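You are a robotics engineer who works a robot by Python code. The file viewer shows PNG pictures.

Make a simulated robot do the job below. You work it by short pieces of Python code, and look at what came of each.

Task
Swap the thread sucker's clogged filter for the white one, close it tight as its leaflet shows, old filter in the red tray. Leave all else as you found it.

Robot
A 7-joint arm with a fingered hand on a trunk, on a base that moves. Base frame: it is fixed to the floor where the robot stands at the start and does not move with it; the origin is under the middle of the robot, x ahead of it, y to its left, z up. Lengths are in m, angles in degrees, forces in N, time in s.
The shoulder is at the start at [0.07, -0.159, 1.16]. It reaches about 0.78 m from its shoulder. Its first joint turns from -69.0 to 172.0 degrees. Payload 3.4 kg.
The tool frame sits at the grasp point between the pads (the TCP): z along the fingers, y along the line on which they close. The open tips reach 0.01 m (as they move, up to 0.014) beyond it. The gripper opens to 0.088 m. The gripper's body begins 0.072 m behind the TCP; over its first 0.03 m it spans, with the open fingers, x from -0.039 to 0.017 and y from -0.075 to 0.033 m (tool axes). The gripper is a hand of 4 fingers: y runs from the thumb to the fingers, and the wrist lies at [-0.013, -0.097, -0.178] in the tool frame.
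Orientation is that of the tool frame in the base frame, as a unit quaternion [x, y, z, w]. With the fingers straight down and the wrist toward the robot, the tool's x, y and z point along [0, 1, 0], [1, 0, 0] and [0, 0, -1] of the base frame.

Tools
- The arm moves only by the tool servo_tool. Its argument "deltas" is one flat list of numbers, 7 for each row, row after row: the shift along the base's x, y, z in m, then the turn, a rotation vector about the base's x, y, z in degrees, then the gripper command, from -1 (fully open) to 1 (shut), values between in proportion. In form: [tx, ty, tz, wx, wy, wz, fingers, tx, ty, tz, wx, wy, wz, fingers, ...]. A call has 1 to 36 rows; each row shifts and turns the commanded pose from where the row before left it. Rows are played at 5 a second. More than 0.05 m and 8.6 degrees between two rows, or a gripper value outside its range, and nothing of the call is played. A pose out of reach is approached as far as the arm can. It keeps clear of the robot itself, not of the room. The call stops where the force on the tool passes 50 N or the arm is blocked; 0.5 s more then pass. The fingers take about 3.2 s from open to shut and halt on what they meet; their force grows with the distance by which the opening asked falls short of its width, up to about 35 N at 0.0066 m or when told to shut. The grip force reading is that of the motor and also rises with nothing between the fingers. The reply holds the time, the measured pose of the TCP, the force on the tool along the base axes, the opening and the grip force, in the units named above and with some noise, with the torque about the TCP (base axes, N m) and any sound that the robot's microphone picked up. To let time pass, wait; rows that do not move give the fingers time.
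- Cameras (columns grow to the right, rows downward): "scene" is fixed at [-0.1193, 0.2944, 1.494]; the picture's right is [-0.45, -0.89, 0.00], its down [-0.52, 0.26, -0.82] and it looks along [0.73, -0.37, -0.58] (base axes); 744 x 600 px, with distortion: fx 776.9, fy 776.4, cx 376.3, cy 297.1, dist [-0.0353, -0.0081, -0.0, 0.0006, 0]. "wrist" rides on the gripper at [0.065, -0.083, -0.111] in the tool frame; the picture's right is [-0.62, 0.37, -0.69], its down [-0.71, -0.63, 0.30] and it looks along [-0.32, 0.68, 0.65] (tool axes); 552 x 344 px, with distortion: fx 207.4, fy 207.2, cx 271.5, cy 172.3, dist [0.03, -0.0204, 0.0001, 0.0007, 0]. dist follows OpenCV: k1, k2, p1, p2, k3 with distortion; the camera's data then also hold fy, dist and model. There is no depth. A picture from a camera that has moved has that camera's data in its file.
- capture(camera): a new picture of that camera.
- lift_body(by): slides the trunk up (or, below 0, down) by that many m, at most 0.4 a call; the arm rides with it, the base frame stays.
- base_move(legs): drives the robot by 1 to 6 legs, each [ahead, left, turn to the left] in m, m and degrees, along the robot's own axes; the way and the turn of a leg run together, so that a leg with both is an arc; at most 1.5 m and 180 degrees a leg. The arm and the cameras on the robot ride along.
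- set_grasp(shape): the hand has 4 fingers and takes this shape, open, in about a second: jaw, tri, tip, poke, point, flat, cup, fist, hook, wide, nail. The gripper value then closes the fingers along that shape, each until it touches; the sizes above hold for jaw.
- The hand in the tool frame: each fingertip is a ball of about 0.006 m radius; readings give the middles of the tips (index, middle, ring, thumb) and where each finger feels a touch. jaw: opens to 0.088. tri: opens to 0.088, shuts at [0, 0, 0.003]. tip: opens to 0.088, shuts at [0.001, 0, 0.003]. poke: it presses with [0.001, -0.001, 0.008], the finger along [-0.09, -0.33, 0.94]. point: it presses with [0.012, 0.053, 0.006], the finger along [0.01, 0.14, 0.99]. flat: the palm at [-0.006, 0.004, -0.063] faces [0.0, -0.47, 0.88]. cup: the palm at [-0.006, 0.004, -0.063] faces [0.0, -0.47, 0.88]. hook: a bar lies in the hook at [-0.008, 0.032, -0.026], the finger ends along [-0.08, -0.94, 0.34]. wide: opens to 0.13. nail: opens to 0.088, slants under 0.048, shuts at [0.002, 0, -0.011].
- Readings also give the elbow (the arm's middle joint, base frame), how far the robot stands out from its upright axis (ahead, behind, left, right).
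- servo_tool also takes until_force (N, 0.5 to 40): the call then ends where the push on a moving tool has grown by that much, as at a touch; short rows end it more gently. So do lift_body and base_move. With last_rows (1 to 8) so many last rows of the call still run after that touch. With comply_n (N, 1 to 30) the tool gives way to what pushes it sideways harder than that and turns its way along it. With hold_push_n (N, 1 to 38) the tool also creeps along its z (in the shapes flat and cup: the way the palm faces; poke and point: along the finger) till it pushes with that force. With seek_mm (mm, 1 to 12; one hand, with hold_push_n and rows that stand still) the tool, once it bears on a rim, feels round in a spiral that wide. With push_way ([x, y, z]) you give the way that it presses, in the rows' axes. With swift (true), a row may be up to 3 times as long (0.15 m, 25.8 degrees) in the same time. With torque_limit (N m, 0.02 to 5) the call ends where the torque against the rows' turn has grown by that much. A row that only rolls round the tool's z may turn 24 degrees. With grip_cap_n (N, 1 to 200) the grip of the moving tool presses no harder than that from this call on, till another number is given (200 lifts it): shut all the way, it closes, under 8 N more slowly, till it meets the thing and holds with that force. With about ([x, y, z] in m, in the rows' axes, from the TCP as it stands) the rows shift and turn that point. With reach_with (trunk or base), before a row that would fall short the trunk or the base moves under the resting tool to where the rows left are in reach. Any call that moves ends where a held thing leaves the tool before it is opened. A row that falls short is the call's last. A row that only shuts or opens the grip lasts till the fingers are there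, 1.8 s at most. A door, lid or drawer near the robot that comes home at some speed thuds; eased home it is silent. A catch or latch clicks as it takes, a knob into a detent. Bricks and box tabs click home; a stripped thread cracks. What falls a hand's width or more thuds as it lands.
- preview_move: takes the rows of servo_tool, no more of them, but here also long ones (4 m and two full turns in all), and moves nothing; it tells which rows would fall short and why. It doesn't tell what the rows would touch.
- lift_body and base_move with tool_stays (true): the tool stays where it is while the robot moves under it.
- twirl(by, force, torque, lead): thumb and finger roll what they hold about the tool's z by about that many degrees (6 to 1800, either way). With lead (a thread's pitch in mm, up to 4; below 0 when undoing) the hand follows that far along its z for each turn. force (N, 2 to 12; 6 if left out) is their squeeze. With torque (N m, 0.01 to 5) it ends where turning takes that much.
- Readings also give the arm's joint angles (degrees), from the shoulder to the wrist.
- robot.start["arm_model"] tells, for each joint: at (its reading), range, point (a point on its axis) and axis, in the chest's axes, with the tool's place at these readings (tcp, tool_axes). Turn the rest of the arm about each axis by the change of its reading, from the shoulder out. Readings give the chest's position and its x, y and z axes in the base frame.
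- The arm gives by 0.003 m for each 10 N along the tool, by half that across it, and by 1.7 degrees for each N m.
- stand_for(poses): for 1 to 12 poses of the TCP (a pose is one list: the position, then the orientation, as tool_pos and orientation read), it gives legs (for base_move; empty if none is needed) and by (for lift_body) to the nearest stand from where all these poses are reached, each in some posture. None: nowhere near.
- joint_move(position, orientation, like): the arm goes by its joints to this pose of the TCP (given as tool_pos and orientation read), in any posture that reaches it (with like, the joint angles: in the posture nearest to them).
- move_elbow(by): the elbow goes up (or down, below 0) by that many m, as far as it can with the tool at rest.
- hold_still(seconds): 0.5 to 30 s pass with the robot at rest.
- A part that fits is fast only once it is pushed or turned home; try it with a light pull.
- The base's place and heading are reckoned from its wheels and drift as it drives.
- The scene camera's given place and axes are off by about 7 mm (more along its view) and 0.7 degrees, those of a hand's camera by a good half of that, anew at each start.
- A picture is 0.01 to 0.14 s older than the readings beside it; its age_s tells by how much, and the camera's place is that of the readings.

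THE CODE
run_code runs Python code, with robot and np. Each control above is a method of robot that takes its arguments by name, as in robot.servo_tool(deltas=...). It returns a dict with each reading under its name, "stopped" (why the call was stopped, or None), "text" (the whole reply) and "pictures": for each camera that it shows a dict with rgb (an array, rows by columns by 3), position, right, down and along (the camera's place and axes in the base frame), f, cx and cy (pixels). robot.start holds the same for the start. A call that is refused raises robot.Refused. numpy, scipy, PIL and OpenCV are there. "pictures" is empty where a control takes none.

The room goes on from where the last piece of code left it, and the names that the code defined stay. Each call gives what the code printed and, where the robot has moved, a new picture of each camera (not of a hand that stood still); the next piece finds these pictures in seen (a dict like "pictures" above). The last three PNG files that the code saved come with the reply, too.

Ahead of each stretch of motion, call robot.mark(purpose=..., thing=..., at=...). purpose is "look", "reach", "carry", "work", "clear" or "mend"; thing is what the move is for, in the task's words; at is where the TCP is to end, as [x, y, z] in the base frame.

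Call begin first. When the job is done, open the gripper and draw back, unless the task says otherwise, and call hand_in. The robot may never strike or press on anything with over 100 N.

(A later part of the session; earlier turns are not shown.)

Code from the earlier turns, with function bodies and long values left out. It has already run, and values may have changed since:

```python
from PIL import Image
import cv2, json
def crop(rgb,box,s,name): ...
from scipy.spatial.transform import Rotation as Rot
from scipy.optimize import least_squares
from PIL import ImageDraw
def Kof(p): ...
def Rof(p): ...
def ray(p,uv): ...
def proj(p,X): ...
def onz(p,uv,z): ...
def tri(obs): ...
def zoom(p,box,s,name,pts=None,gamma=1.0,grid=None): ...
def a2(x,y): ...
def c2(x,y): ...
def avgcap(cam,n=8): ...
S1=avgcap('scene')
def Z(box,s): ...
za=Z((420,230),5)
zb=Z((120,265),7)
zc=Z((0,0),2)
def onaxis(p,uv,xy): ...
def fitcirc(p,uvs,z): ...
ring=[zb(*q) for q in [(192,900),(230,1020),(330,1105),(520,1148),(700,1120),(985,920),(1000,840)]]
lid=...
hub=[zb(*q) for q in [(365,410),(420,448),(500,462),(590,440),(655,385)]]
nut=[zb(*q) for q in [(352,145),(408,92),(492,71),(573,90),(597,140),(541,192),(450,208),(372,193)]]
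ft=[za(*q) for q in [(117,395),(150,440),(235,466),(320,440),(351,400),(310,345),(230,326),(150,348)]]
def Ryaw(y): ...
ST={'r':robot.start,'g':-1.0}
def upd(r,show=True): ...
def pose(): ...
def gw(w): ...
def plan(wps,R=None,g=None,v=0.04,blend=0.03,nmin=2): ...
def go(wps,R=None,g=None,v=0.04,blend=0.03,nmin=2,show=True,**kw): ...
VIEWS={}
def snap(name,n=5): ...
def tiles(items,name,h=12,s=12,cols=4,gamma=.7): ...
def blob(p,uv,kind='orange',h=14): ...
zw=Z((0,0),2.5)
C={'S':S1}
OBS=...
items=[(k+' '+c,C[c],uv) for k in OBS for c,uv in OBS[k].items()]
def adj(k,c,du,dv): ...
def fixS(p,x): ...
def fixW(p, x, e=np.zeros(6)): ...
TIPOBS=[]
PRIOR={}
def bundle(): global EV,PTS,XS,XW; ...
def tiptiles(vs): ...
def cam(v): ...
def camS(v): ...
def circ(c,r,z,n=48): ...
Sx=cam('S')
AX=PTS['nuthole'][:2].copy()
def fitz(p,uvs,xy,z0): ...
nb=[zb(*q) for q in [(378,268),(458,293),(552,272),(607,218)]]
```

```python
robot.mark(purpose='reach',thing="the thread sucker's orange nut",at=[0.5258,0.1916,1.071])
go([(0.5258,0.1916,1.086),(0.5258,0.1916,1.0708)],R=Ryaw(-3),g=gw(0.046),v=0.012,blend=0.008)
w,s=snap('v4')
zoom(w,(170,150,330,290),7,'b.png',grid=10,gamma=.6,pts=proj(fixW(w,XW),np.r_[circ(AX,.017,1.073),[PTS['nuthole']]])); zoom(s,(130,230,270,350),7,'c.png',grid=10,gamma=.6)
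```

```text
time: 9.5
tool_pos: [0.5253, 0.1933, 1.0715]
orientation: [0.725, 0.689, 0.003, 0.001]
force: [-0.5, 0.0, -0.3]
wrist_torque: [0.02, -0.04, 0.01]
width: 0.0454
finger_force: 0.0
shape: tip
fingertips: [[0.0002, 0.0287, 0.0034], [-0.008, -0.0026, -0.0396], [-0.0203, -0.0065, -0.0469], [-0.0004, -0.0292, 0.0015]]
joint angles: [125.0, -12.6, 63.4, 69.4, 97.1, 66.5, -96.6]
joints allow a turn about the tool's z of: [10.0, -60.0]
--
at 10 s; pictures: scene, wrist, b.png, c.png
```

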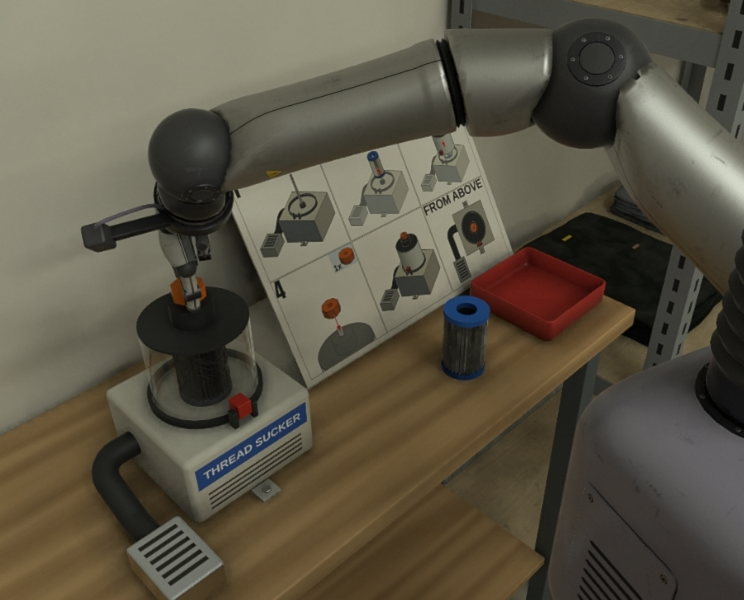

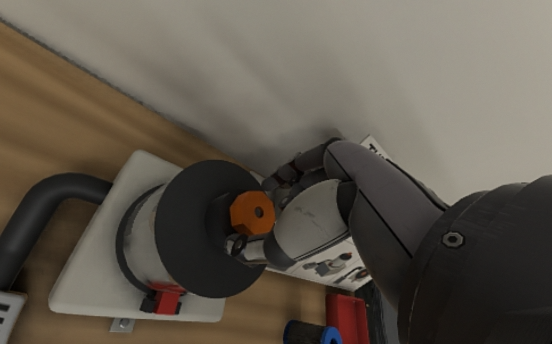

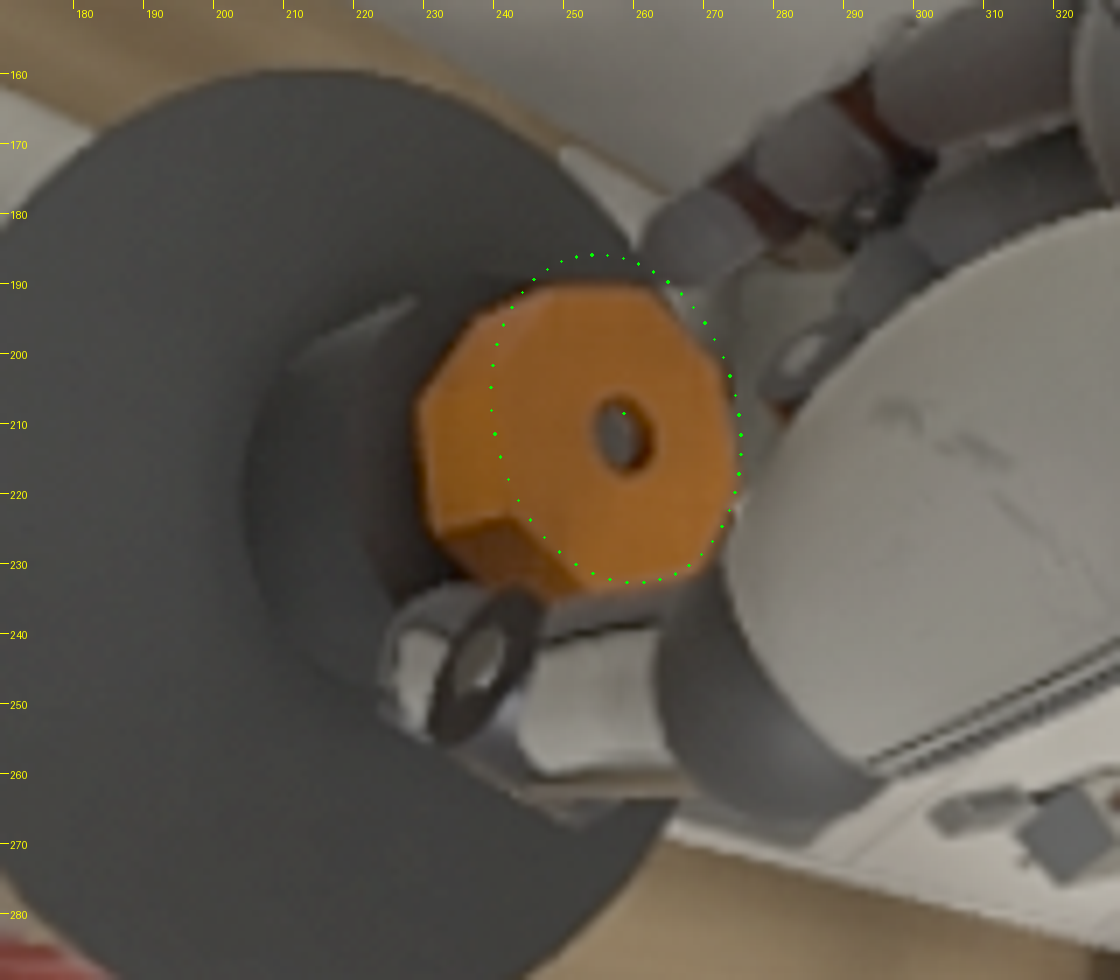

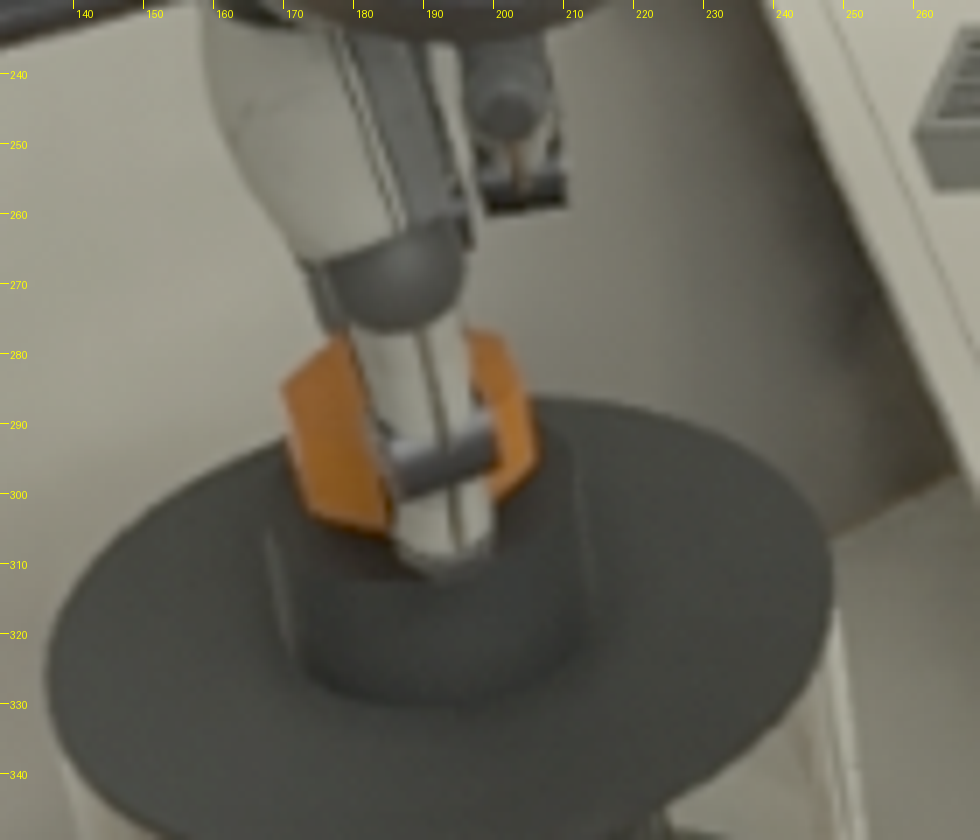

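```python
rs=[robot.capture(camera='wrist') for i in range(4)]
print(rs[0]['text'])
for r in rs: p=r['pictures']['wrist']; print(p['position'],p['along'],p['right'])
c4=fixW(VIEWS['v4'][0],XW)
tiles([(k,c4,proj(c4,PTS[k])[0]) for k in('nuthole','screw','pl1','pl2','LTL','n6','fhole','y2')],'a.png')
for v in VIEWS:
    w=VIEWS[v][0]; print(v,w['R'].inv().apply(w['position']-w['tcp']),w['R'].inv().apply(w['along']),w['R'].inv().apply(w['right']))
```

```text
taken
[0.4446 0.2612 1.1818] [ 0.67   -0.3576 -0.6506] [ 0.3312 -0.6404  0.693 ]
[0.4446 0.2612 1.1818] [ 0.67   -0.3576 -0.6506] [ 0.3312 -0.6404  0.693 ]
[0.4446 0.2612 1.1818] [ 0.67   -0.3576 -0.6506] [ 0.3312 -0.6404  0.693 ]
[0.4446 0.2612 1.1818] [ 0.67   -0.3576 -0.6506] [ 0.3312 -0.6404  0.693 ]
v0 [ 0.0663 -0.0833 -0.112 ] [-0.3232  0.6831  0.6549] [-0.6211  0.369  -0.6915]
v1 [ 0.0652 -0.0838 -0.1118] [-0.3266  0.6842  0.6521] [-0.6189  0.3666 -0.6946]
v2 [ 0.0649 -0.0815 -0.1122] [-0.3223  0.6826  0.6559] [-0.6212  0.3702 -0.6906]
v3 [ 0.0661 -0.0823 -0.1122] [-0.3229  0.6844  0.6537] [-0.6206  0.3685 -0.6922]
v4 [ 0.064  -0.0834 -0.1106] [-0.325   0.6837  0.6535] [-0.6207  0.3672 -0.6928]
at 10 s; pictures: a.png
```

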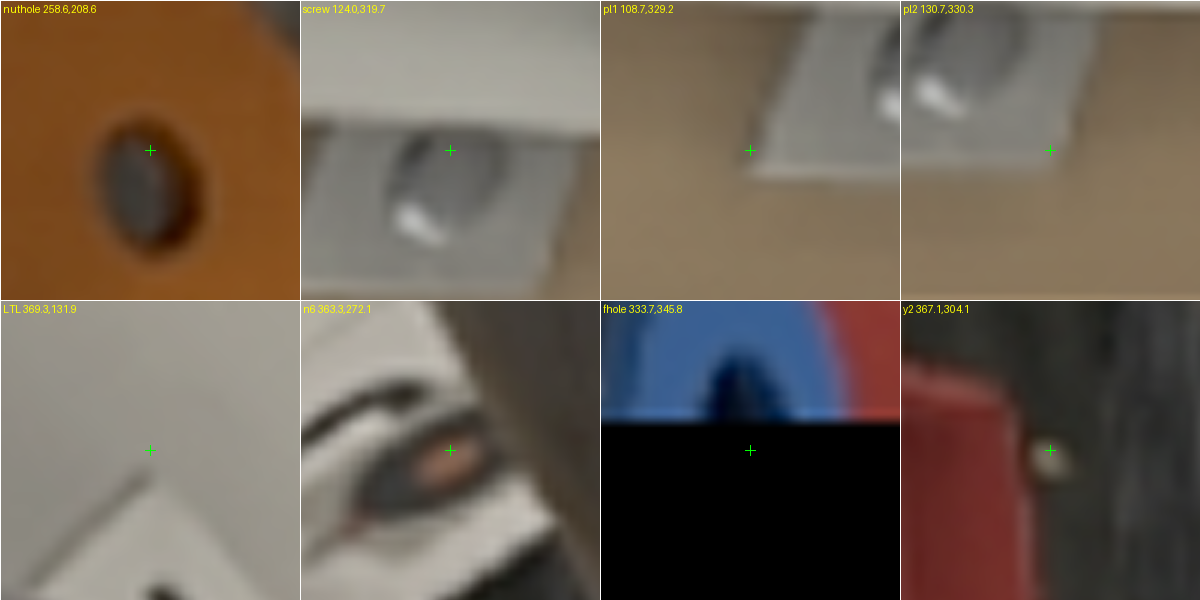

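```python
CT=np.array([0.0653,-0.0829,-0.1116])
RCT=Rot.from_matrix([ (VIEWS[v][0]['R'].inv().as_matrix()@Rof(VIEWS[v][0]).T) for v in VIEWS]).mean()
def toolof(w,e=np.zeros(6)):
    R=Rot.from_rotvec(e[3:])*Rot.from_matrix(Rof(w).T)*RCT.inv(); return np.array(w['position'])+e[:3]-R.apply(CT),R
for k,uv in dict(nuthole=(258.7,211.7),screw=(123.8,322.3),pl1=(108.5,331.3),pl2=(130.8,331.9),LTL=(369.5,133.8),n6=(363.1,272.9),y2=(367.1,304.9)).items(): OBS[k]['v4']=uv
TIPOBS+= [('v4','w',0,(267.3,183.8),1.2),('v4','s',3,(193,305.5),1.5)]
def bundle(show=None):
    global XS,XW,PTS,EV
    keys=list(OBS); vs=[v for v in VIEWS if any(v in OBS[k] for k in OBS)]
    for v in vs: C[v]=VIEWS[v][0]
    X0=np.r_[np.zeros(12+6*len(vs)),np.concatenate([tri([(C[c],uv) for c,uv in OBS[k].items()])[0] for k in keys])]
    def f(x):
        cams={'S':fixS(S1,x[:6])}; E={v:x[12+6*i:18+6*i] for i,v in enumerate(vs)}
        for v in vs: cams[v]=fixW(C[v],x[6:12],E[v])
        P=x[12+6*len(vs):].reshape(-1,3); r=[]
        for k,X in zip(keys,P):
            for c,uv in OBS[k].items(): r+=list((proj(cams[c],X)[0]-uv)/0.35)
        for v,c,fi,uv,sg in TIPOBS:
            w=VIEWS[v][0]; t,R=toolof(w,E[v]); X=t+R.apply(w['tips'][fi])
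            r+=list((proj(cams['S'] if c=='s' else cams[v],X)[0]-uv)/sg)
        for k,(X,sg) in PRIOR.items(): r+=list((P[keys.index(k)]-X)/sg)
        r+=list(x[:3]/.007)+list(x[3:6]/np.radians(.6))+list(x[6:9]/.004)+list(x[9:12]/np.radians(.4))
        for v in vs: r+=list(E[v][:3]/.001)+list(E[v][3:]/np.radians(.2))
        return np.array(r)
    s=least_squares(f,X0,x_scale=.001,loss='soft_l1',f_scale=2); x=s.x
    cov=np.linalg.inv(s.jac.T@s.jac); sd=np.sqrt(np.diag(cov))
    XS,XW=x[:6],x[6:12]; n=12+6*len(vs); PTS=dict(zip(keys,x[n:].reshape(-1,3))); EV={v:x[12+6*i:18+6*i] for i,v in enumerate(vs)}
    print('rms',np.sqrt(np.mean(s.fun**2)),'max',np.abs(s.fun).max()); print('S',XS[:3],np.degrees(XS[3:]),'W',XW[:3],np.degrees(XW[3:]),sd[6:9])
    for i,k in enumerate(keys):
        if show is None or k in show: print(k,PTS[k],sd[n+3*i:n+3*i+3])
    for v in vs: print(v,'read',toolof(C[v])[0],'fit',toolof(C[v],EV[v])[0],np.degrees(EV[v][3:]))
bundle(['nuthole','screw','fhole','pl1'])
t,R=toolof(C['v4'],EV['v4']); print('nut in tool',R.inv().apply(PTS['nuthole']-t), (R*Ryaw(-3).inv()).as_rotvec(degrees=True))
```

```text
rms 0.42667232848377057 max 1.9442540369392907
S [0.0017 0.003  0.0042] [ 0.4186 -0.2974  0.6854] W [ 0.0051  0.0008 -0.0026] [ 0.0531  0.1331 -0.0704] [0.0008 0.0008 0.002 ]
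nuthole [0.5235 0.1918 1.0744] [0.0016 0.001  0.0015]
screw [0.4357 0.1629 0.8557] [0.0021 0.0013 0.002 ]
fhole [ 0.5201 -0.1323  0.9409] [0.0018 0.0014 0.0016]
pl1 [0.4229 0.1703 0.8523] [0.0021 0.0013 0.0021]
v0 read [ 0.4687 -0.3506  1.079 ] fit [ 0.4686 -0.3503  1.0794] [-0.001  -0.0735 -0.0293]
v1 read [ 0.4926 -0.0603  1.1061] fit [ 0.4931 -0.0603  1.1058] [ 0.1911 -0.0344  0.0232]
v2 read [0.5123 0.0917 1.109 ] fit [0.5124 0.0912 1.1089] [-0.0881 -0.0115 -0.0653]
v3 read [0.5155 0.1789 1.1017] fit [0.5143 0.1782 1.1014] [-0.0488  0.1361  0.0238]
v4 read [0.5247 0.1919 1.0705] fit [0.5253 0.1928 1.0708] [-0.038  -0.0144  0.0199]
nut in tool [-0.001  -0.0017 -0.0036] [ 0.0932 -0.3776  0.0418]
at 10 s; pictures: none, as the robot has not moved
```

```python
def rows_(d=(0,0,0),rv=(0,0,0),g=None,n=1):
    g=ST['g'] if g is None else g; ST['g']=g
    return [float(x) for x in (list(np.array(d)/n)+list(np.array(rv)/n)+[g])*n]
def step(rows,show=True,**kw): return upd(robot.servo_tool(deltas=rows,**kw),show)
robot.mark(purpose='work',thing="the thread sucker's orange nut",at=[0.5243,0.1918,1.084])
step(rows_((-0.001,-0.001,0.0005),g=gw(0.036),n=2),show=False)
upd(robot.twirl(by=-360,force=8,lead=-2))
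w,s=snap('v5')
zoom(w,(170,150,330,290),7,'b.png',grid=10,gamma=.6); zoom(s,(130,230,270,350),7,'c.png',grid=10,gamma=.6)
```

```text
time: 79.5
tool_pos: [0.5227, 0.1911, 1.0764]
orientation: [0.454, 0.891, -0.004, -0.003]
force: [-0.1, 0.3, 1.3]
mean force: [0.28, 0.3, 0.29]
wrist_torque: [0.01, 0.01, 0.03]
width: 0.0374
finger_force: 0.1
shape: tip
fingertips: [[0.0011, 0.0256, 0.0039], [-0.0068, -0.0021, -0.0398], [-0.0207, -0.006, -0.0472], [0.0009, -0.0257, 0.0028]]
joint angles: [116.2, 1.4, 74.2, 76.1, 95.4, 53.7, -137.5]
fingers rolled: -280.0
strokes: 9
--
at 79 s; pictures: scene, wrist, b.png, c.png
```

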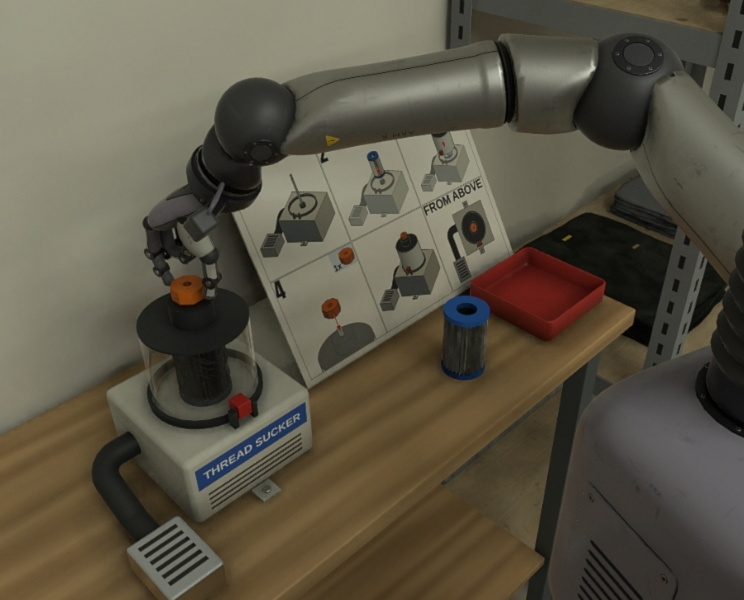

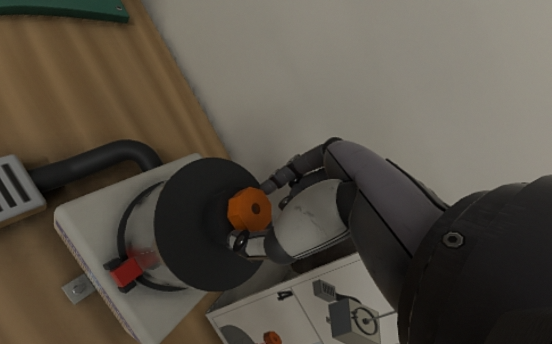

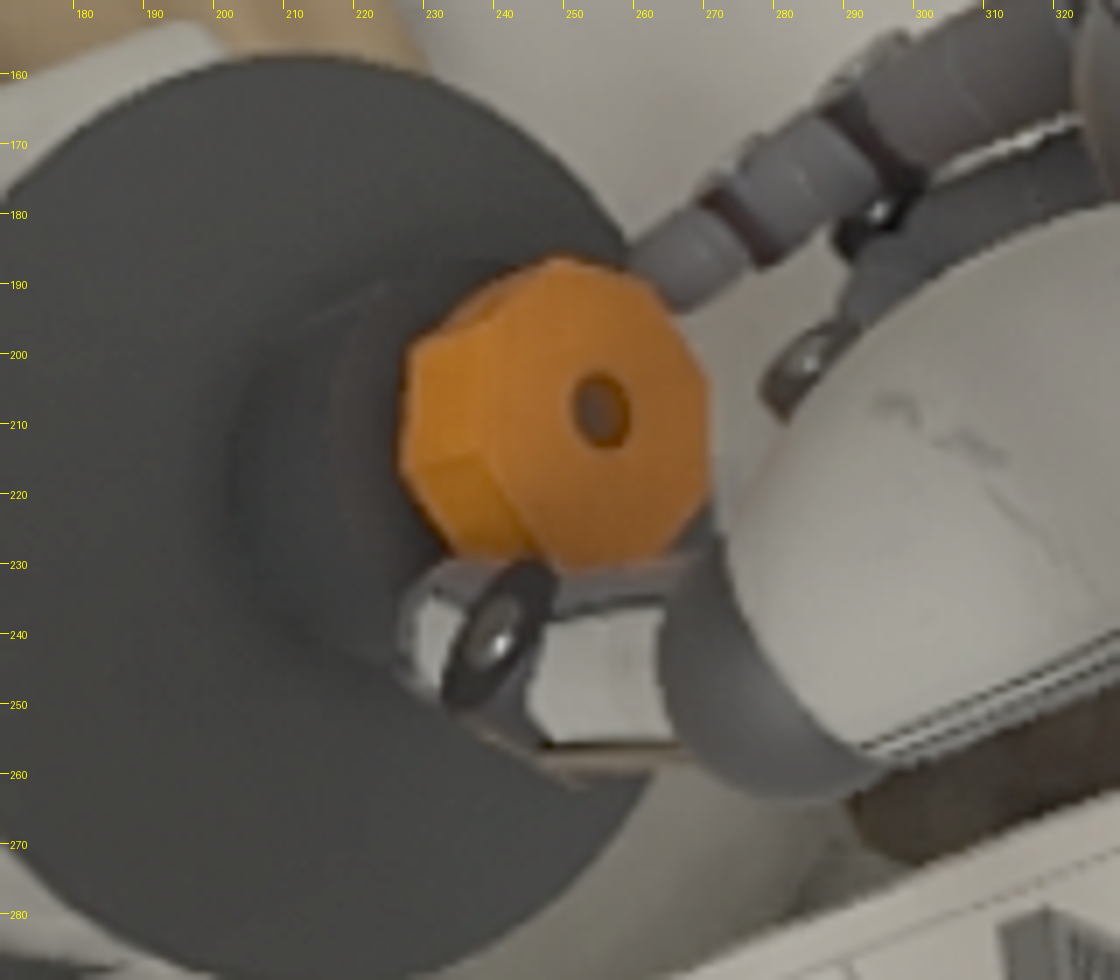

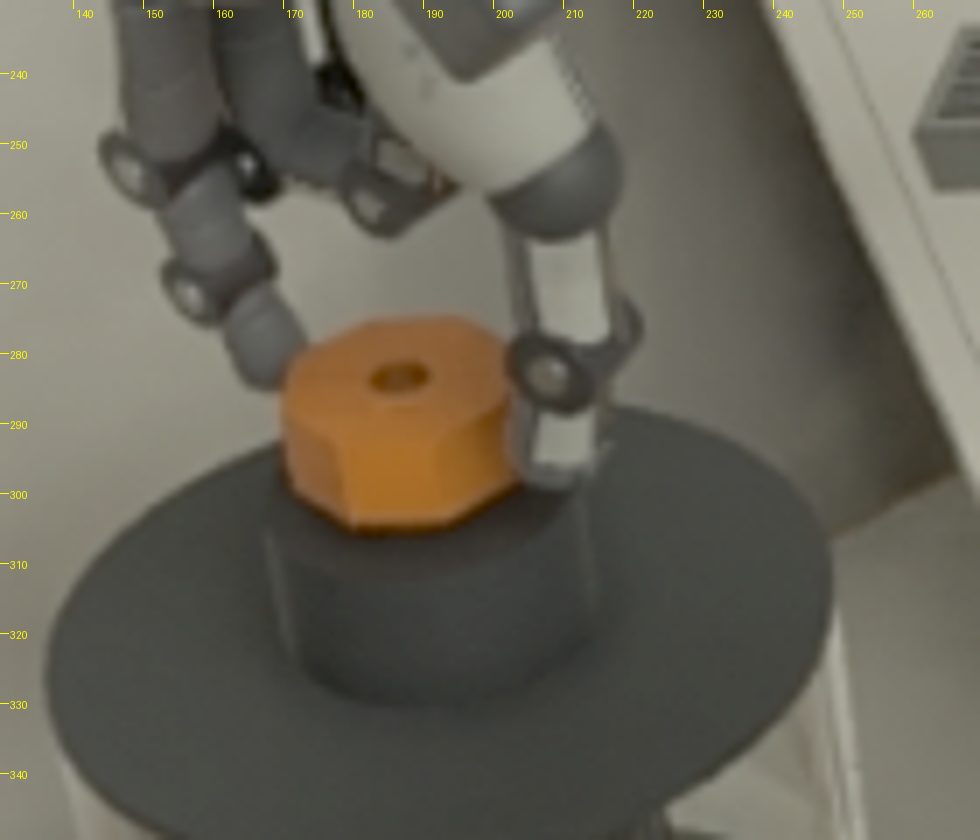

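```python
print({k:v for k,v in ST['r'].items() if k not in('pictures','text')})
c5=fixW(VIEWS['v5'][0],XW)
tiles([(k,c5,proj(c5,PTS[k])[0]) for k in('nuthole','screw','pl1','pl2','LBL','n4')],'a.png',cols=3)
Sx=cam('S'); zs=Z((130,230),7); AX=PTS['nuthole'][:2].copy()
print(onaxis(Sx,zs(400,377),AX),PTS['nuthole'])
def corners(p,uvs,z):
    c,r,e=fitcirc(p,uvs,z); P=np.array([onz(p,u,z)[:2] for u in uvs])-c; return c,r,np.degrees(np.arctan2(P[:,1],P[:,0]))%45
print(corners(Sx,[zs(*q) for q in[(281,405),(298,358),(372,320),(461,316),(434,432),(337,437),(505,392)]],1.076))
zwr=Z((170,150),7)
print(corners(c5,[zwr(*q) for q in[(558,254),(645,283),(708,380),(710,490),(552,568),(485,452),(485,322)]],1.076))
for a in (-50,-55,-60,-70,-80,20,25,30,35):
    print(a,robot.preview_move(deltas=[0,0,0,0,0,a,0.1])['text'][:150])
```

```text
{'stopped': None, 'time': 79.5, 'tool_pos': [0.5227, 0.1911, 1.0764], 'orientation': [0.454, 0.891, -0.004, -0.003], 'force': [-0.1, 0.3, 1.3], 'mean force': [0.28, 0.3, 0.29], 'wrist_torque': [0.01, 0.01, 0.03], 'width': 0.0374, 'finger_force': 0.1, 'shape': 'tip', 'fingertips': [[0.0011, 0.0256, 0.0039], [-0.0068, -0.0021, -0.0398], [-0.0207, -0.006, -0.0472], [0.0009, -0.0257, 0.0028]], 'joint angles': [116.2, 1.4, 74.2, 76.1, 95.4, 53.7, -137.5], 'elbow': [0.3249, -0.1418, 1.2775], 'trunk travel left (down, up)': [-0.782, 0.058], 'robot x, y, heading': [0.0003, 0.0015, 0.2], 'stands out': [0.569, 0.225, 0.226, 0.225], 'chest position': [0.0006, -0.0009, 1.1594], 'chest axes': [[1.0, 0.0, -0.0008], [0.0, 1.0, 0.0003], [0.0008, -0.0003, 1.0]], 'fingers rolled': -280.0, 'strokes': 9}
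[0.5235 0.1919 1.0759] [0.5235 0.1918 1.0744]
(array([0.5237, 0.1921]), np.float64(0.015908761595742636), array([43.5267,  1.5034, 43.855 , 42.4946,  2.9676, 43.2661,  4.1153]))
(array([0.5239, 0.1933]), np.float64(0.016948375521895452), array([ 0.1337,  2.6109, 44.8805,  1.2189,  3.0806,  1.3716, 44.6145]))
-50 every row is in reach
fingertips at the last pose, as now bent (base frame): [[0.547, 0.186, 1.072], [0.519, 0.186, 1.116], [0.512, 0.173, 1.123], [0.
-55 every row is in reach
fingertips at the last pose, as now bent (base frame): [[0.547, 0.184, 1.072], [0.518, 0.186, 1.116], [0.511, 0.174, 1.123], [0.
-60 every row is in reach
fingertips at the last pose, as now bent (base frame): [[0.546, 0.182, 1.072], [0.518, 0.187, 1.116], [0.509, 0.175, 1.123], [0.
-70 every row is in reach
fingertips at the last pose, as now bent (base frame): [[0.544, 0.178, 1.072], [0.517, 0.188, 1.116], [0.507, 0.178, 1.123], [0.
-80 would fall short: row 1 (row 1: joint 2 at its end (1 is at the shoulder); short by 0.001 m and 8.0 degrees; no clear posture reaches the last pose fr
20 every row is in reach
fingertips at the last pose, as now bent (base frame): [[0.537, 0.213, 1.072], [0.527, 0.186, 1.116], [0.537, 0.175, 1.123], [0.
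25 every row is in reach
fingertips at the last pose, as now bent (base frame): [[0.535, 0.214, 1.072], [0.528, 0.186, 1.116], [0.539, 0.177, 1.123], [0.
30 would fall short: row 1 (row 1: joint 7 at its end (1 is at the shoulder); short by 0.001 m and 6.0 degrees; another posture of the arm reaches the la
35 would fall short: row 1 (row 1: joint 7 at its end (1 is at the shoulder); short by 0.001 m and 11.0 degrees; another posture of the arm reaches the l
at 79 s; pictures: scene, wrist, a.png
```

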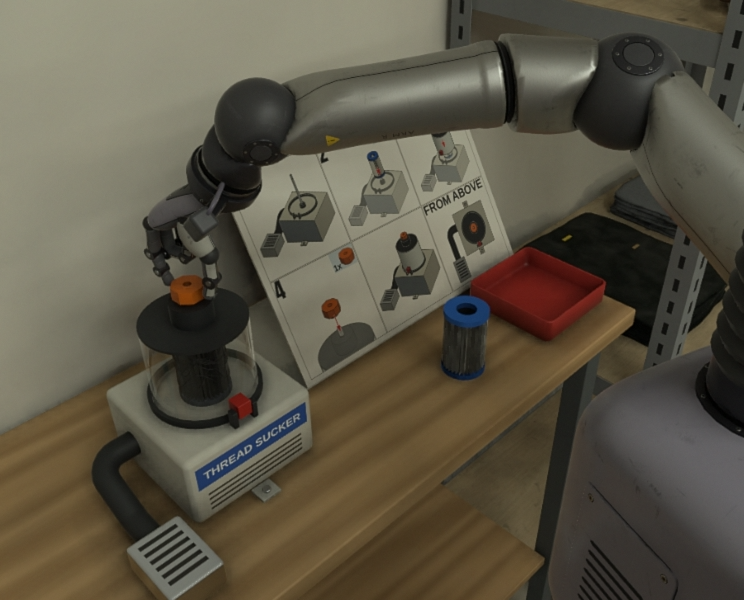

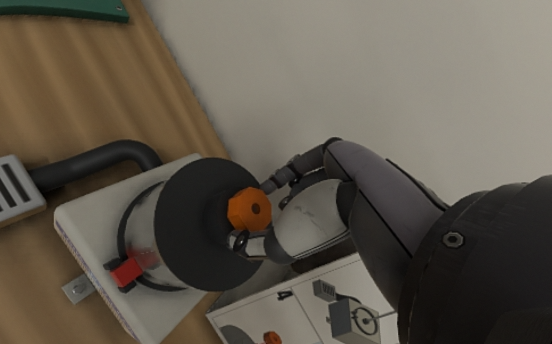

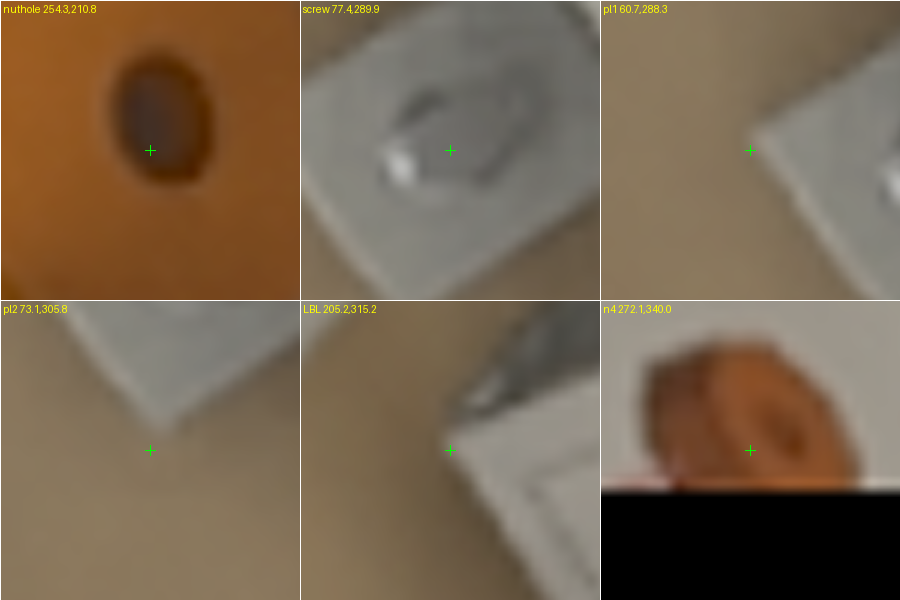

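```python
for k,uv in dict(screw=(78.0,288.5),pl1=(60.7,286.9),pl2=(74.2,304.3),LBL=(204.6,314.2)).items(): OBS[k]['v5']=uv
OBS['nut5']={'S':zs(400,377),'v5':(255.3,208.1)}
TIPOBS+=[('v5','w',0,zwr(672,268),1.2),('v5','s',0,zs(268,352),1.0),('v5','s',3,zs(552,450),1.5)]
bundle(['nuthole','nut5','fhole','pl1'])
AX=PTS['nuthole'][:2].copy()
def yawof(R): y=R.apply([0,1,0]); return float(np.degrees(np.arctan2(y[1],y[0])))
def best():
    p,R=pose(); t,R2=toolof(robot.capture(camera='wrist')['pictures']['wrist'])
    return (p+t)/2,Rot.concatenate([R,R2]).mean()
p,R=best(); print(p,yawof(R),R.apply([0,0,1]))
```

```text
rms 0.4592094829982453 max 1.8924947102456309
S [0.0009 0.004  0.0048] [ 0.4075 -0.2995  0.6762] W [ 0.0048  0.0007 -0.0033] [ 0.0536  0.166  -0.0727] [0.0007 0.0007 0.0016]
nuthole [0.5233 0.1925 1.0746] [0.0013 0.0008 0.0012]
fhole [ 0.5199 -0.132   0.941 ] [0.0015 0.0013 0.0015]
pl1 [0.4226 0.1709 0.8522] [0.0016 0.0011 0.0018]
nut5 [0.5226 0.1928 1.0767] [0.0021 0.0008 0.0018]
v0 read [ 0.4687 -0.3506  1.079 ] fit [ 0.4686 -0.3504  1.0794] [-0.0122 -0.069  -0.0455]
v1 read [ 0.4926 -0.0603  1.1061] fit [ 0.4931 -0.0601  1.1059] [ 0.1888 -0.0098  0.0537]
v2 read [0.5123 0.0917 1.109 ] fit [0.5125 0.0915 1.1088] [-0.0779 -0.0069 -0.0658]
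v3 read [0.5155 0.1789 1.1017] fit [0.5144 0.1785 1.1013] [-0.0294  0.13    0.0268]
v4 read [0.5247 0.1919 1.0705] fit [0.5255 0.193  1.0707] [-0.0164 -0.0217  0.0244]
v5 read [0.5232 0.1923 1.0765] fit [0.5229 0.1915 1.0766] [-0.0034 -0.0277 -0.0288]
[0.523  0.1917 1.0764] 35.967088285737624 [-0.0085 -0.0045 -1.    ]
at 79 s; pictures: none, as the robot has not moved
```

```python
CMD={'p':p.copy(),'R':R}
def to(pt=None,R=None,g=None,n=1,ease=True):
    d=np.zeros(3) if pt is None else np.array(pt,float)-CMD['p']
    rv=np.zeros(3) if R is None else (R*CMD['R'].inv()).as_rotvec(degrees=True)
    w=np.minimum(1,np.minimum(np.arange(1,n+1),np.arange(n,0,-1))/2.) if ease else np.ones(n); w=w/w.sum()
    g=ST['g'] if g is None else g; ST['g']=g
    CMD['p']=CMD['p']+d
    if R is not None: CMD['R']=R
    return [float(x) for wi in w for x in list(d*wi)+list(rv*wi)+[g]]
def brief(r,lab=''):
    print(lab,'t',r['time'],r['tool_pos'],'yaw %.1f'%yawof(Rot.from_quat(r['orientation'])),'F',r['force'],r.get('mean force',''),'T',r['wrist_torque'],'w',r['width'],r['finger_force'],r['stopped'] or '',{k:v for k,v in r.items() if 'touch' in k or 'sound' in k or 'hear' in k or 'short' in k})
    return r
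r=brief(step(to((*AX,1.0735),Ryaw(-21.5),gw(0.043),n=8),show=False),'back'); print(r['joint angles'])
r=brief(step(to(g=gw(0.022))+to(n=2),show=False,grip_cap_n=8),'shut')
print(r['text'])
r=brief(step(to((*AX,1.0741),Ryaw(55),n=11),show=False),'turn'); print(r['joint angles'])
r=brief(step(to((*AX,1.0756))+to(n=3),show=False),'pull')
w,s=snap('v6')
zoom(w,(170,150,330,290),7,'b.png',grid=10,gamma=.6); zoom(s,(130,230,270,350),7,'c.png',grid=10,gamma=.6)
```

```text
back t 81.6 [0.5232, 0.193, 1.0731] yaw -21.6 F [0.0, 0.2, -0.3]  T [-0.02, -0.06, 0.0] w 0.041 0.1  {}
[122.1, -19.4, 65.0, 58.8, 97.3, 80.7, -84.9]
shut t 83.4 [0.5236, 0.1935, 1.0717] yaw -21.8 F [-0.7, -1.0, -0.3] [0.59, -0.54, 0.27] T [-0.02, -0.02, -0.03] w 0.0246 8.5  {'touch': [[0.0008, 0.0161, 0.0041], None, None, [0.0004, -0.0157, 0.003]]}
time: 83.4
tool_pos: [0.5236, 0.1935, 1.0717]
orientation: [0.828, 0.561, 0.0, 0.003]
force: [-0.7, -1.0, -0.3]
mean force: [0.59, -0.54, 0.27]
wrist_torque: [-0.02, -0.02, -0.03]
width: 0.0246
finger_force: 8.5
shape: tip
fingertips: [[0.0012, 0.0184, 0.0043], [-0.0065, -0.0026, -0.048], [-0.0213, -0.0054, -0.0531], [0.0003, -0.0194, 0.0027]]
touch: [[0.0008, 0.0161, 0.0041], -, -, [0.0004, -0.0157, 0.003]]
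joint angles: [122.1, -19.4, 65.0, 58.8, 97.2, 80.7, -84.9]
elbow: [0.2943, -0.0426, 1.2841]
joints allow a turn about the tool's z of: [0.0, -80.0]
trunk travel left (down, up): [-0.782, 0.058]
robot x, y, heading: [0.0003, 0.0015, 0.2]
stands out: [0.563, 0.225, 0.312, 0.226]
chest position: [0.0006, -0.0008, 1.1594]
chest axes: [[1.0, 0.0, -0.0008], [0.0, 1.0, 0.0002], [0.0008, -0.0002, 1.0]]
turn t 86.2 [0.5236, 0.1927, 1.0731] yaw 54.8 F [-0.4, 0.6, -0.2]  T [-0.02, 0.0, -0.01] w 0.0237 8.2  {'touch': [[0.0014, 0.015, 0.004], None, None, [0.0012, -0.0158, 0.0034]]}
[109.3, 4.4, 80.9, 72.9, 101.6, 52.5, -165.0]
pull t 87.1 [0.5237, 0.1927, 1.0731] yaw 55.0 F [0.0, -0.3, 0.0] [-0.15, -0.39, -0.13] T [-0.02, -0.02, -0.05] w 0.0237 8.2  {'touch': [[0.0009, 0.0149, 0.0035], None, None, [0.0014, -0.0162, 0.0032]]}
at 87 s; pictures: scene, wrist, b.png, c.png
```

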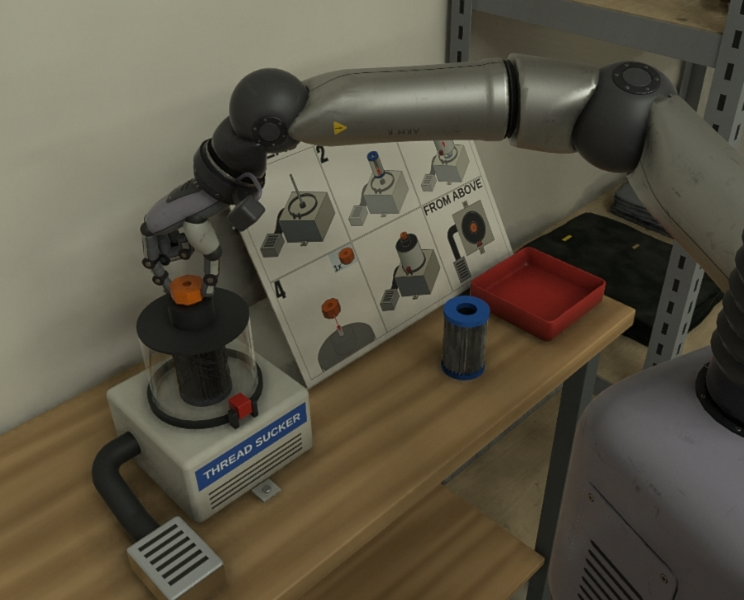

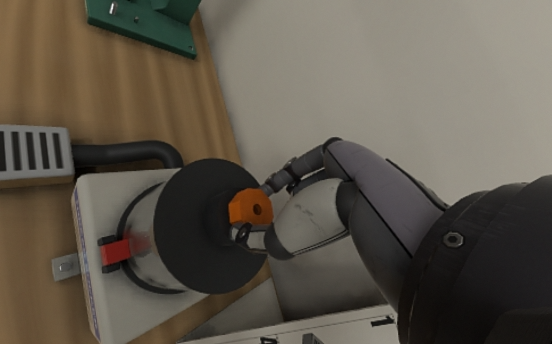

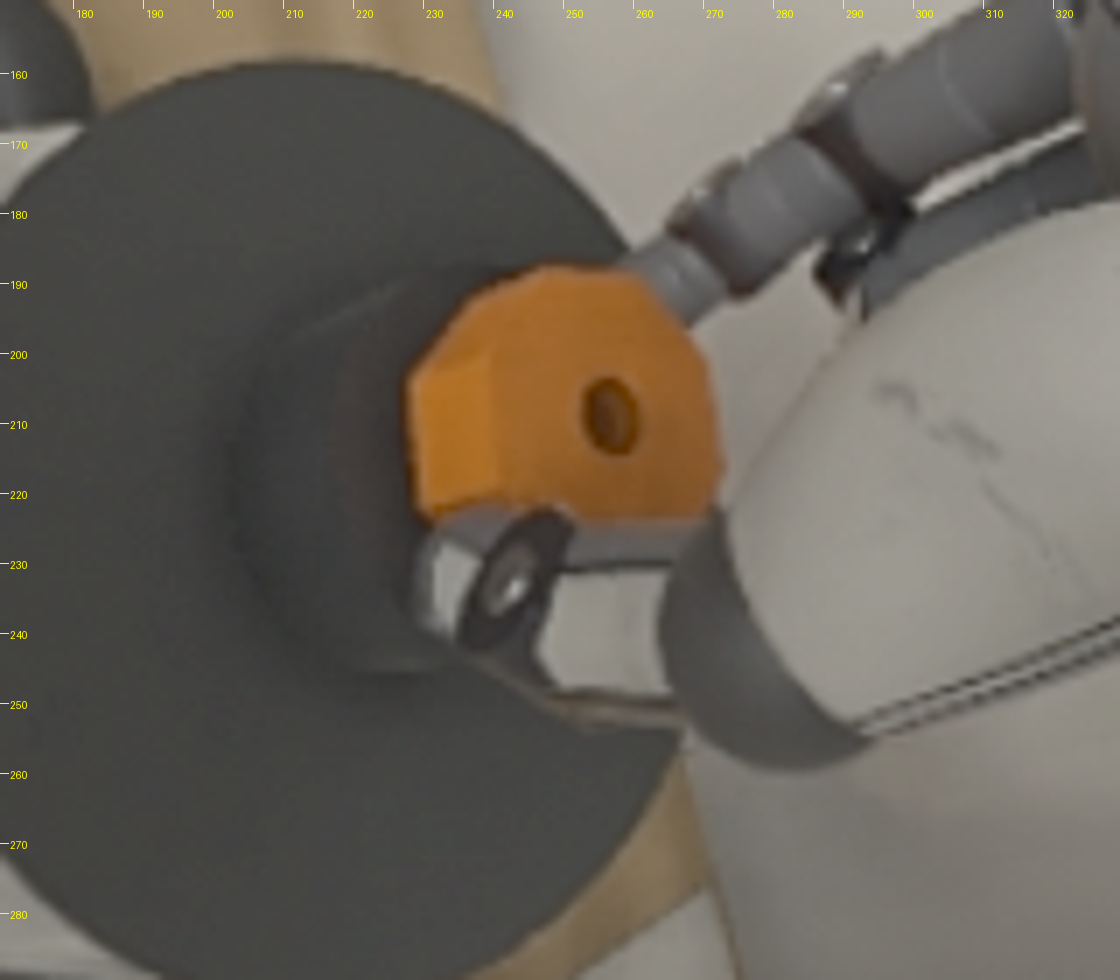

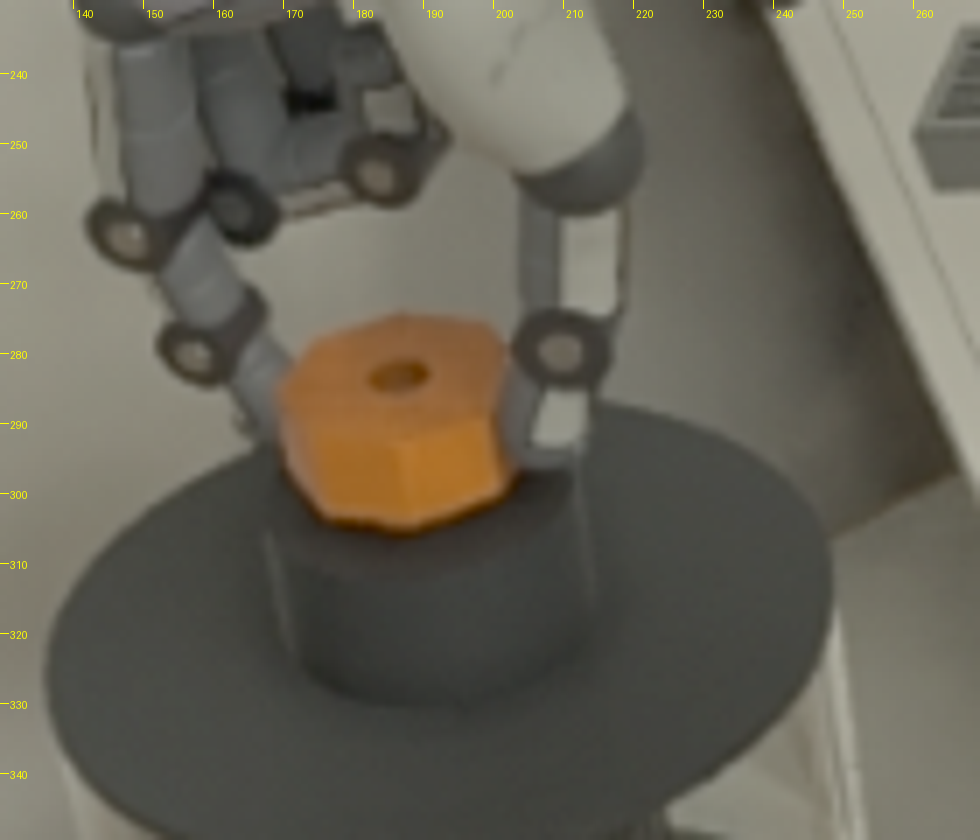

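```python
from scipy import ndimage as ni
def nutz(n=4,s=None):
    s=s or avgcap('scene',n); rgb=s['rgb'].astype(float); sub=rgb[245:312,165:212]
    o=(sub[...,0]-sub[...,2]); m=o>0.5*np.percentile(o,95)
    cols=slice(15,28); prof=np.clip(o[:,cols].mean(1)/np.median(o[m]),0,1)
    i=np.argmax(prof>.5); top=245+i-1+(0.5-prof[i-1])/(prof[i]-prof[i-1])
    # hole: dark blob under the top edge
    v0=int(round(top+9)); win=rgb[v0-4:v0+5,178:195,0]; d=np.clip(np.percentile(win,75)-win-8,0,None)
    ys,xs=np.mgrid[v0-4:v0+5,178:195]; uv=((xs*d).sum()/d.sum(),(ys*d).sum()/d.sum())
    return float(onaxis(cam('S'),uv,AX)[2]),uv
print(nutz(s=VIEWS['v5'][1]),nutz(s=VIEWS['v6'][1]))
r=brief(step(to((*AX,1.0781))+to(n=3),show=False),'pull'); print(nutz())
```

```text
(1.0760927234022253, (np.float64(187.1440743609605), np.float64(283.288148721921))) (1.076524899472401, (np.float64(187.25301204819277), np.float64(282.89156626506025)))
pull t 88.0 [0.5232, 0.1945, 1.0759] yaw 55.0 F [-1.7, -0.3, -5.7] [-1.21, -0.17, -4.92] T [0.02, 0.01, -0.03] w 0.0233 7.6  {'touch': [[0.0005, 0.0148, 0.0047], None, None, [0.001, -0.0171, 0.0036]]}
(1.0764221564197562, (np.float64(187.57301038062283), np.float64(282.9280276816609)))
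at 88 s; pictures: scene, wrist
```

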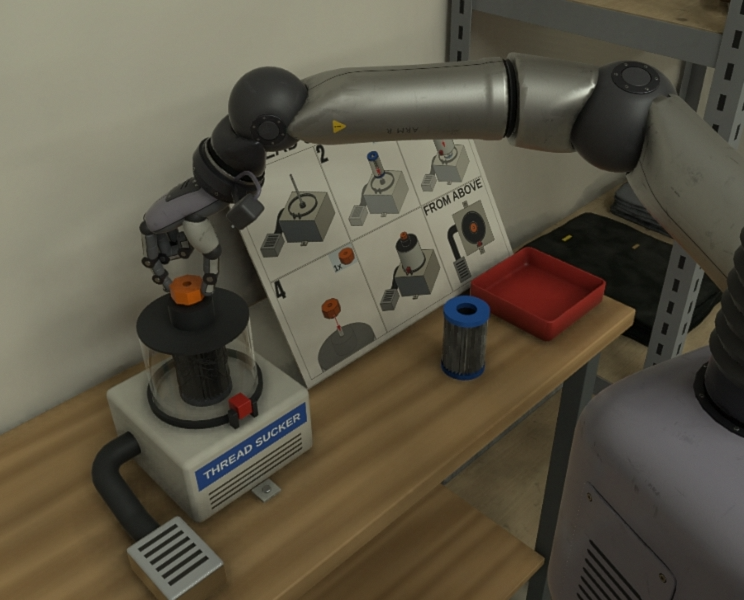

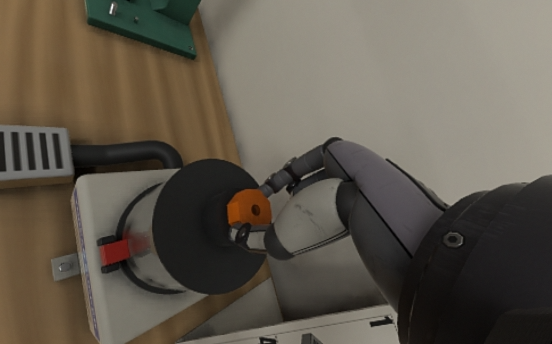

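```python
NZ=[nutz()[0]]
def unstroke(y0=-33,y1=57):
    zt=NZ[-1]-0.0025
    rows=to((*AX,zt))+to(g=gw(0.043))+to(R=Ryaw(y0),n=6)+to(g=gw(0.022))
    r=step(rows,show=False)
    if r['stopped'] or 'short' in r['text']: print(r['text']); return 'stop'
    j=r['joint angles']; w0=r['width']; f0=r['force']
    rows=to(R=Ryaw(y1),n=8)+to((*AX,zt+0.004))+to(n=2)
    r=brief(step(rows,show=False),'turn'); NZ.append(nutz()[0]); print('   j2',j[1],'j7',r['joint angles'][6],'w',w0,f0,'nut z %.4f (+%.2f mm)'%(NZ[-1],1000*(NZ[-1]-NZ[-2])))
    if r['stopped']: return 'stop'
    if NZ[-1]-NZ[-2]>0.0014 or r['mean force'][2]>-1.0: return 'free?'
    if NZ[-1]-NZ[-2]<0.00015: return 'no rise'
for i in range(3):
    res=unstroke()
    if res: print(res); break
w,s=snap('tmp')
zoom(s,(130,230,270,350),7,'c.png',grid=10,gamma=.6)
```

```text
turn t 95.2 [0.5238, 0.1923, 1.0743] yaw 57.0 F [-1.0, -0.9, -6.1] [-1.51, -0.58, -5.29] T [0.03, -0.02, -0.04] w 0.0271 8.4  {'touch': [[0.0009, 0.0155, 0.0036], None, None, [0.0008, -0.0176, 0.0022]]}
   j2 -21.9 j7 -167.2 w 0.0278 [-0.8, -1.4, -0.2] nut z 1.0768 (+0.41 mm)
turn t 101.8 [0.5225, 0.1928, 1.0756] yaw 57.3 F [-3.2, -0.3, -4.5] [-2.75, 1.1, -4.66] T [0.01, -0.02, -0.03] w 0.0259 8.3  {'touch': [[0.0007, 0.0151, 0.0028], None, None, [0.0013, -0.0162, 0.0022]]}
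   j2 -22.1 j7 -167.5 w 0.027 [-0.5, 0.2, -0.9] nut z 1.0770 (+0.19 mm)
turn t 108.4 [0.5237, 0.1925, 1.0758] yaw 57.0 F [-2.0, 0.1, -6.5] [-2.63, -0.08, -4.63] T [0.01, 0.02, -0.03] w 0.0257 8.0  {'touch': [[-0.0011, 0.0154, 0.0025], None, None, [-0.0003, -0.017, 0.0028]]}
   j2 -21.8 j7 -167.5 w 0.0276 [-0.3, -1.4, -0.5] nut z 1.0776 (+0.52 mm)
at 108 s; pictures: scene, wrist, c.png
```

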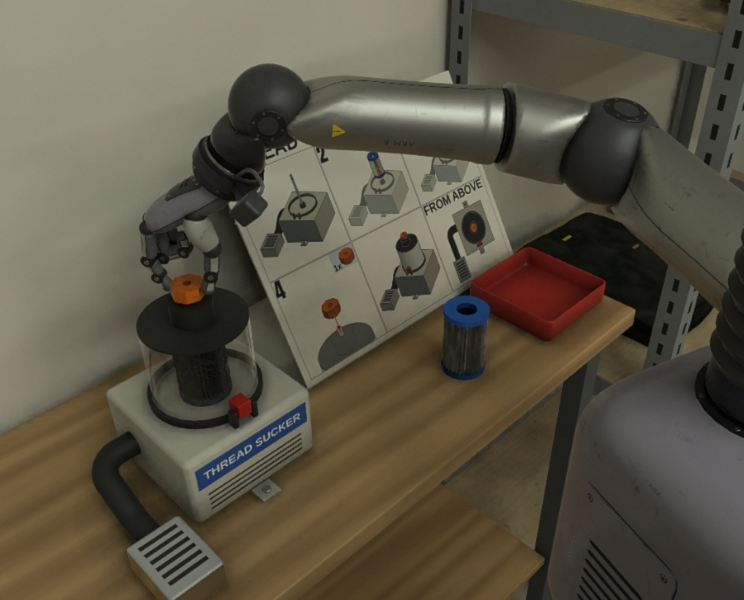

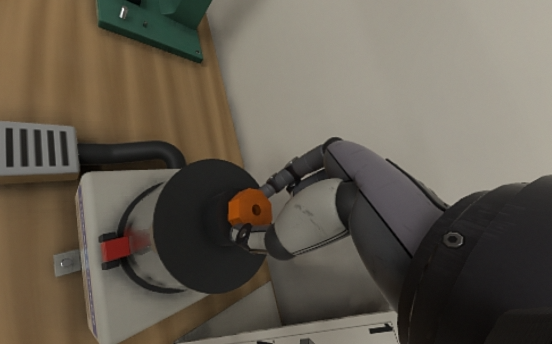

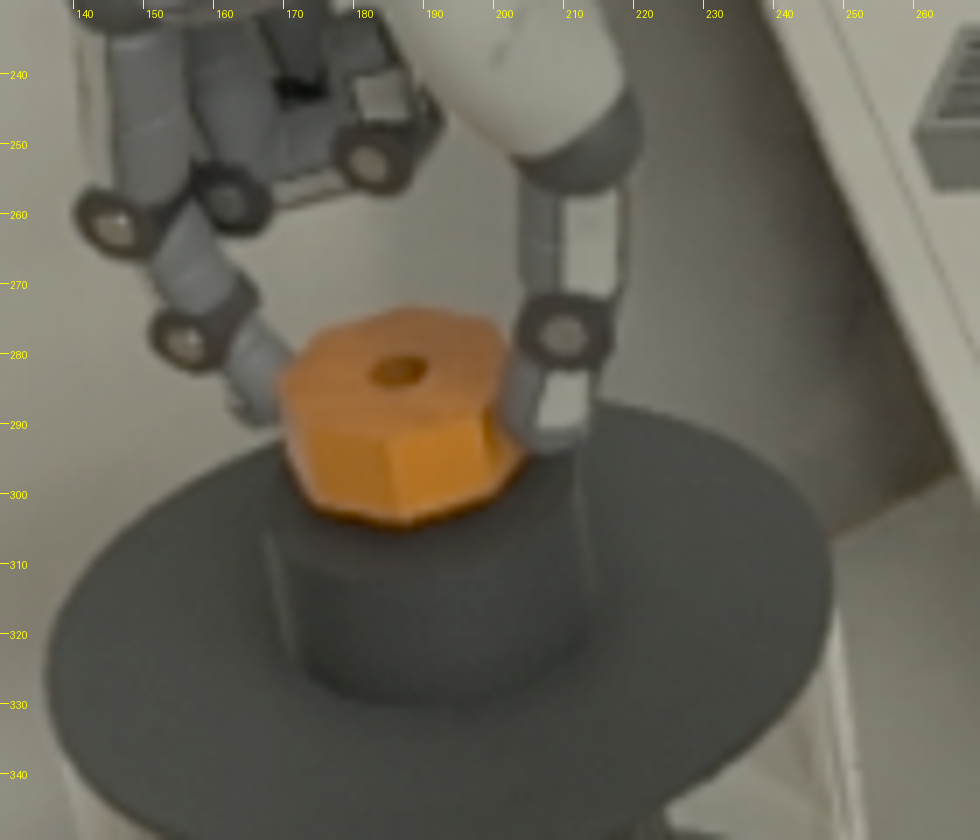

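```python
for i in range(8):
    res=unstroke(-34,58.5)
    if res: print(res); break
w,s=snap('tmp')
zoom(s,(130,230,270,350),7,'c.png',grid=10,gamma=.6); zoom(w,(170,150,330,290),7,'b.png',grid=10,gamma=.6)
```

```text
turn t 115.6 [0.5242, 0.192, 1.0763] yaw 58.6 F [-2.4, -0.7, -4.5] [-2.68, -0.18, -3.87] T [0.02, -0.02, -0.06] w 0.0264 7.6  {'touch': [[0.0009, 0.015, 0.0031], None, None, [0.0008, -0.0159, 0.0032]]}
   j2 -22.6 j7 -169.8 w 0.0266 [-3.7, -0.3, 0.1] nut z 1.0777 (+0.15 mm)
no rise
at 116 s; pictures: scene, wrist, c.png, b.png
```

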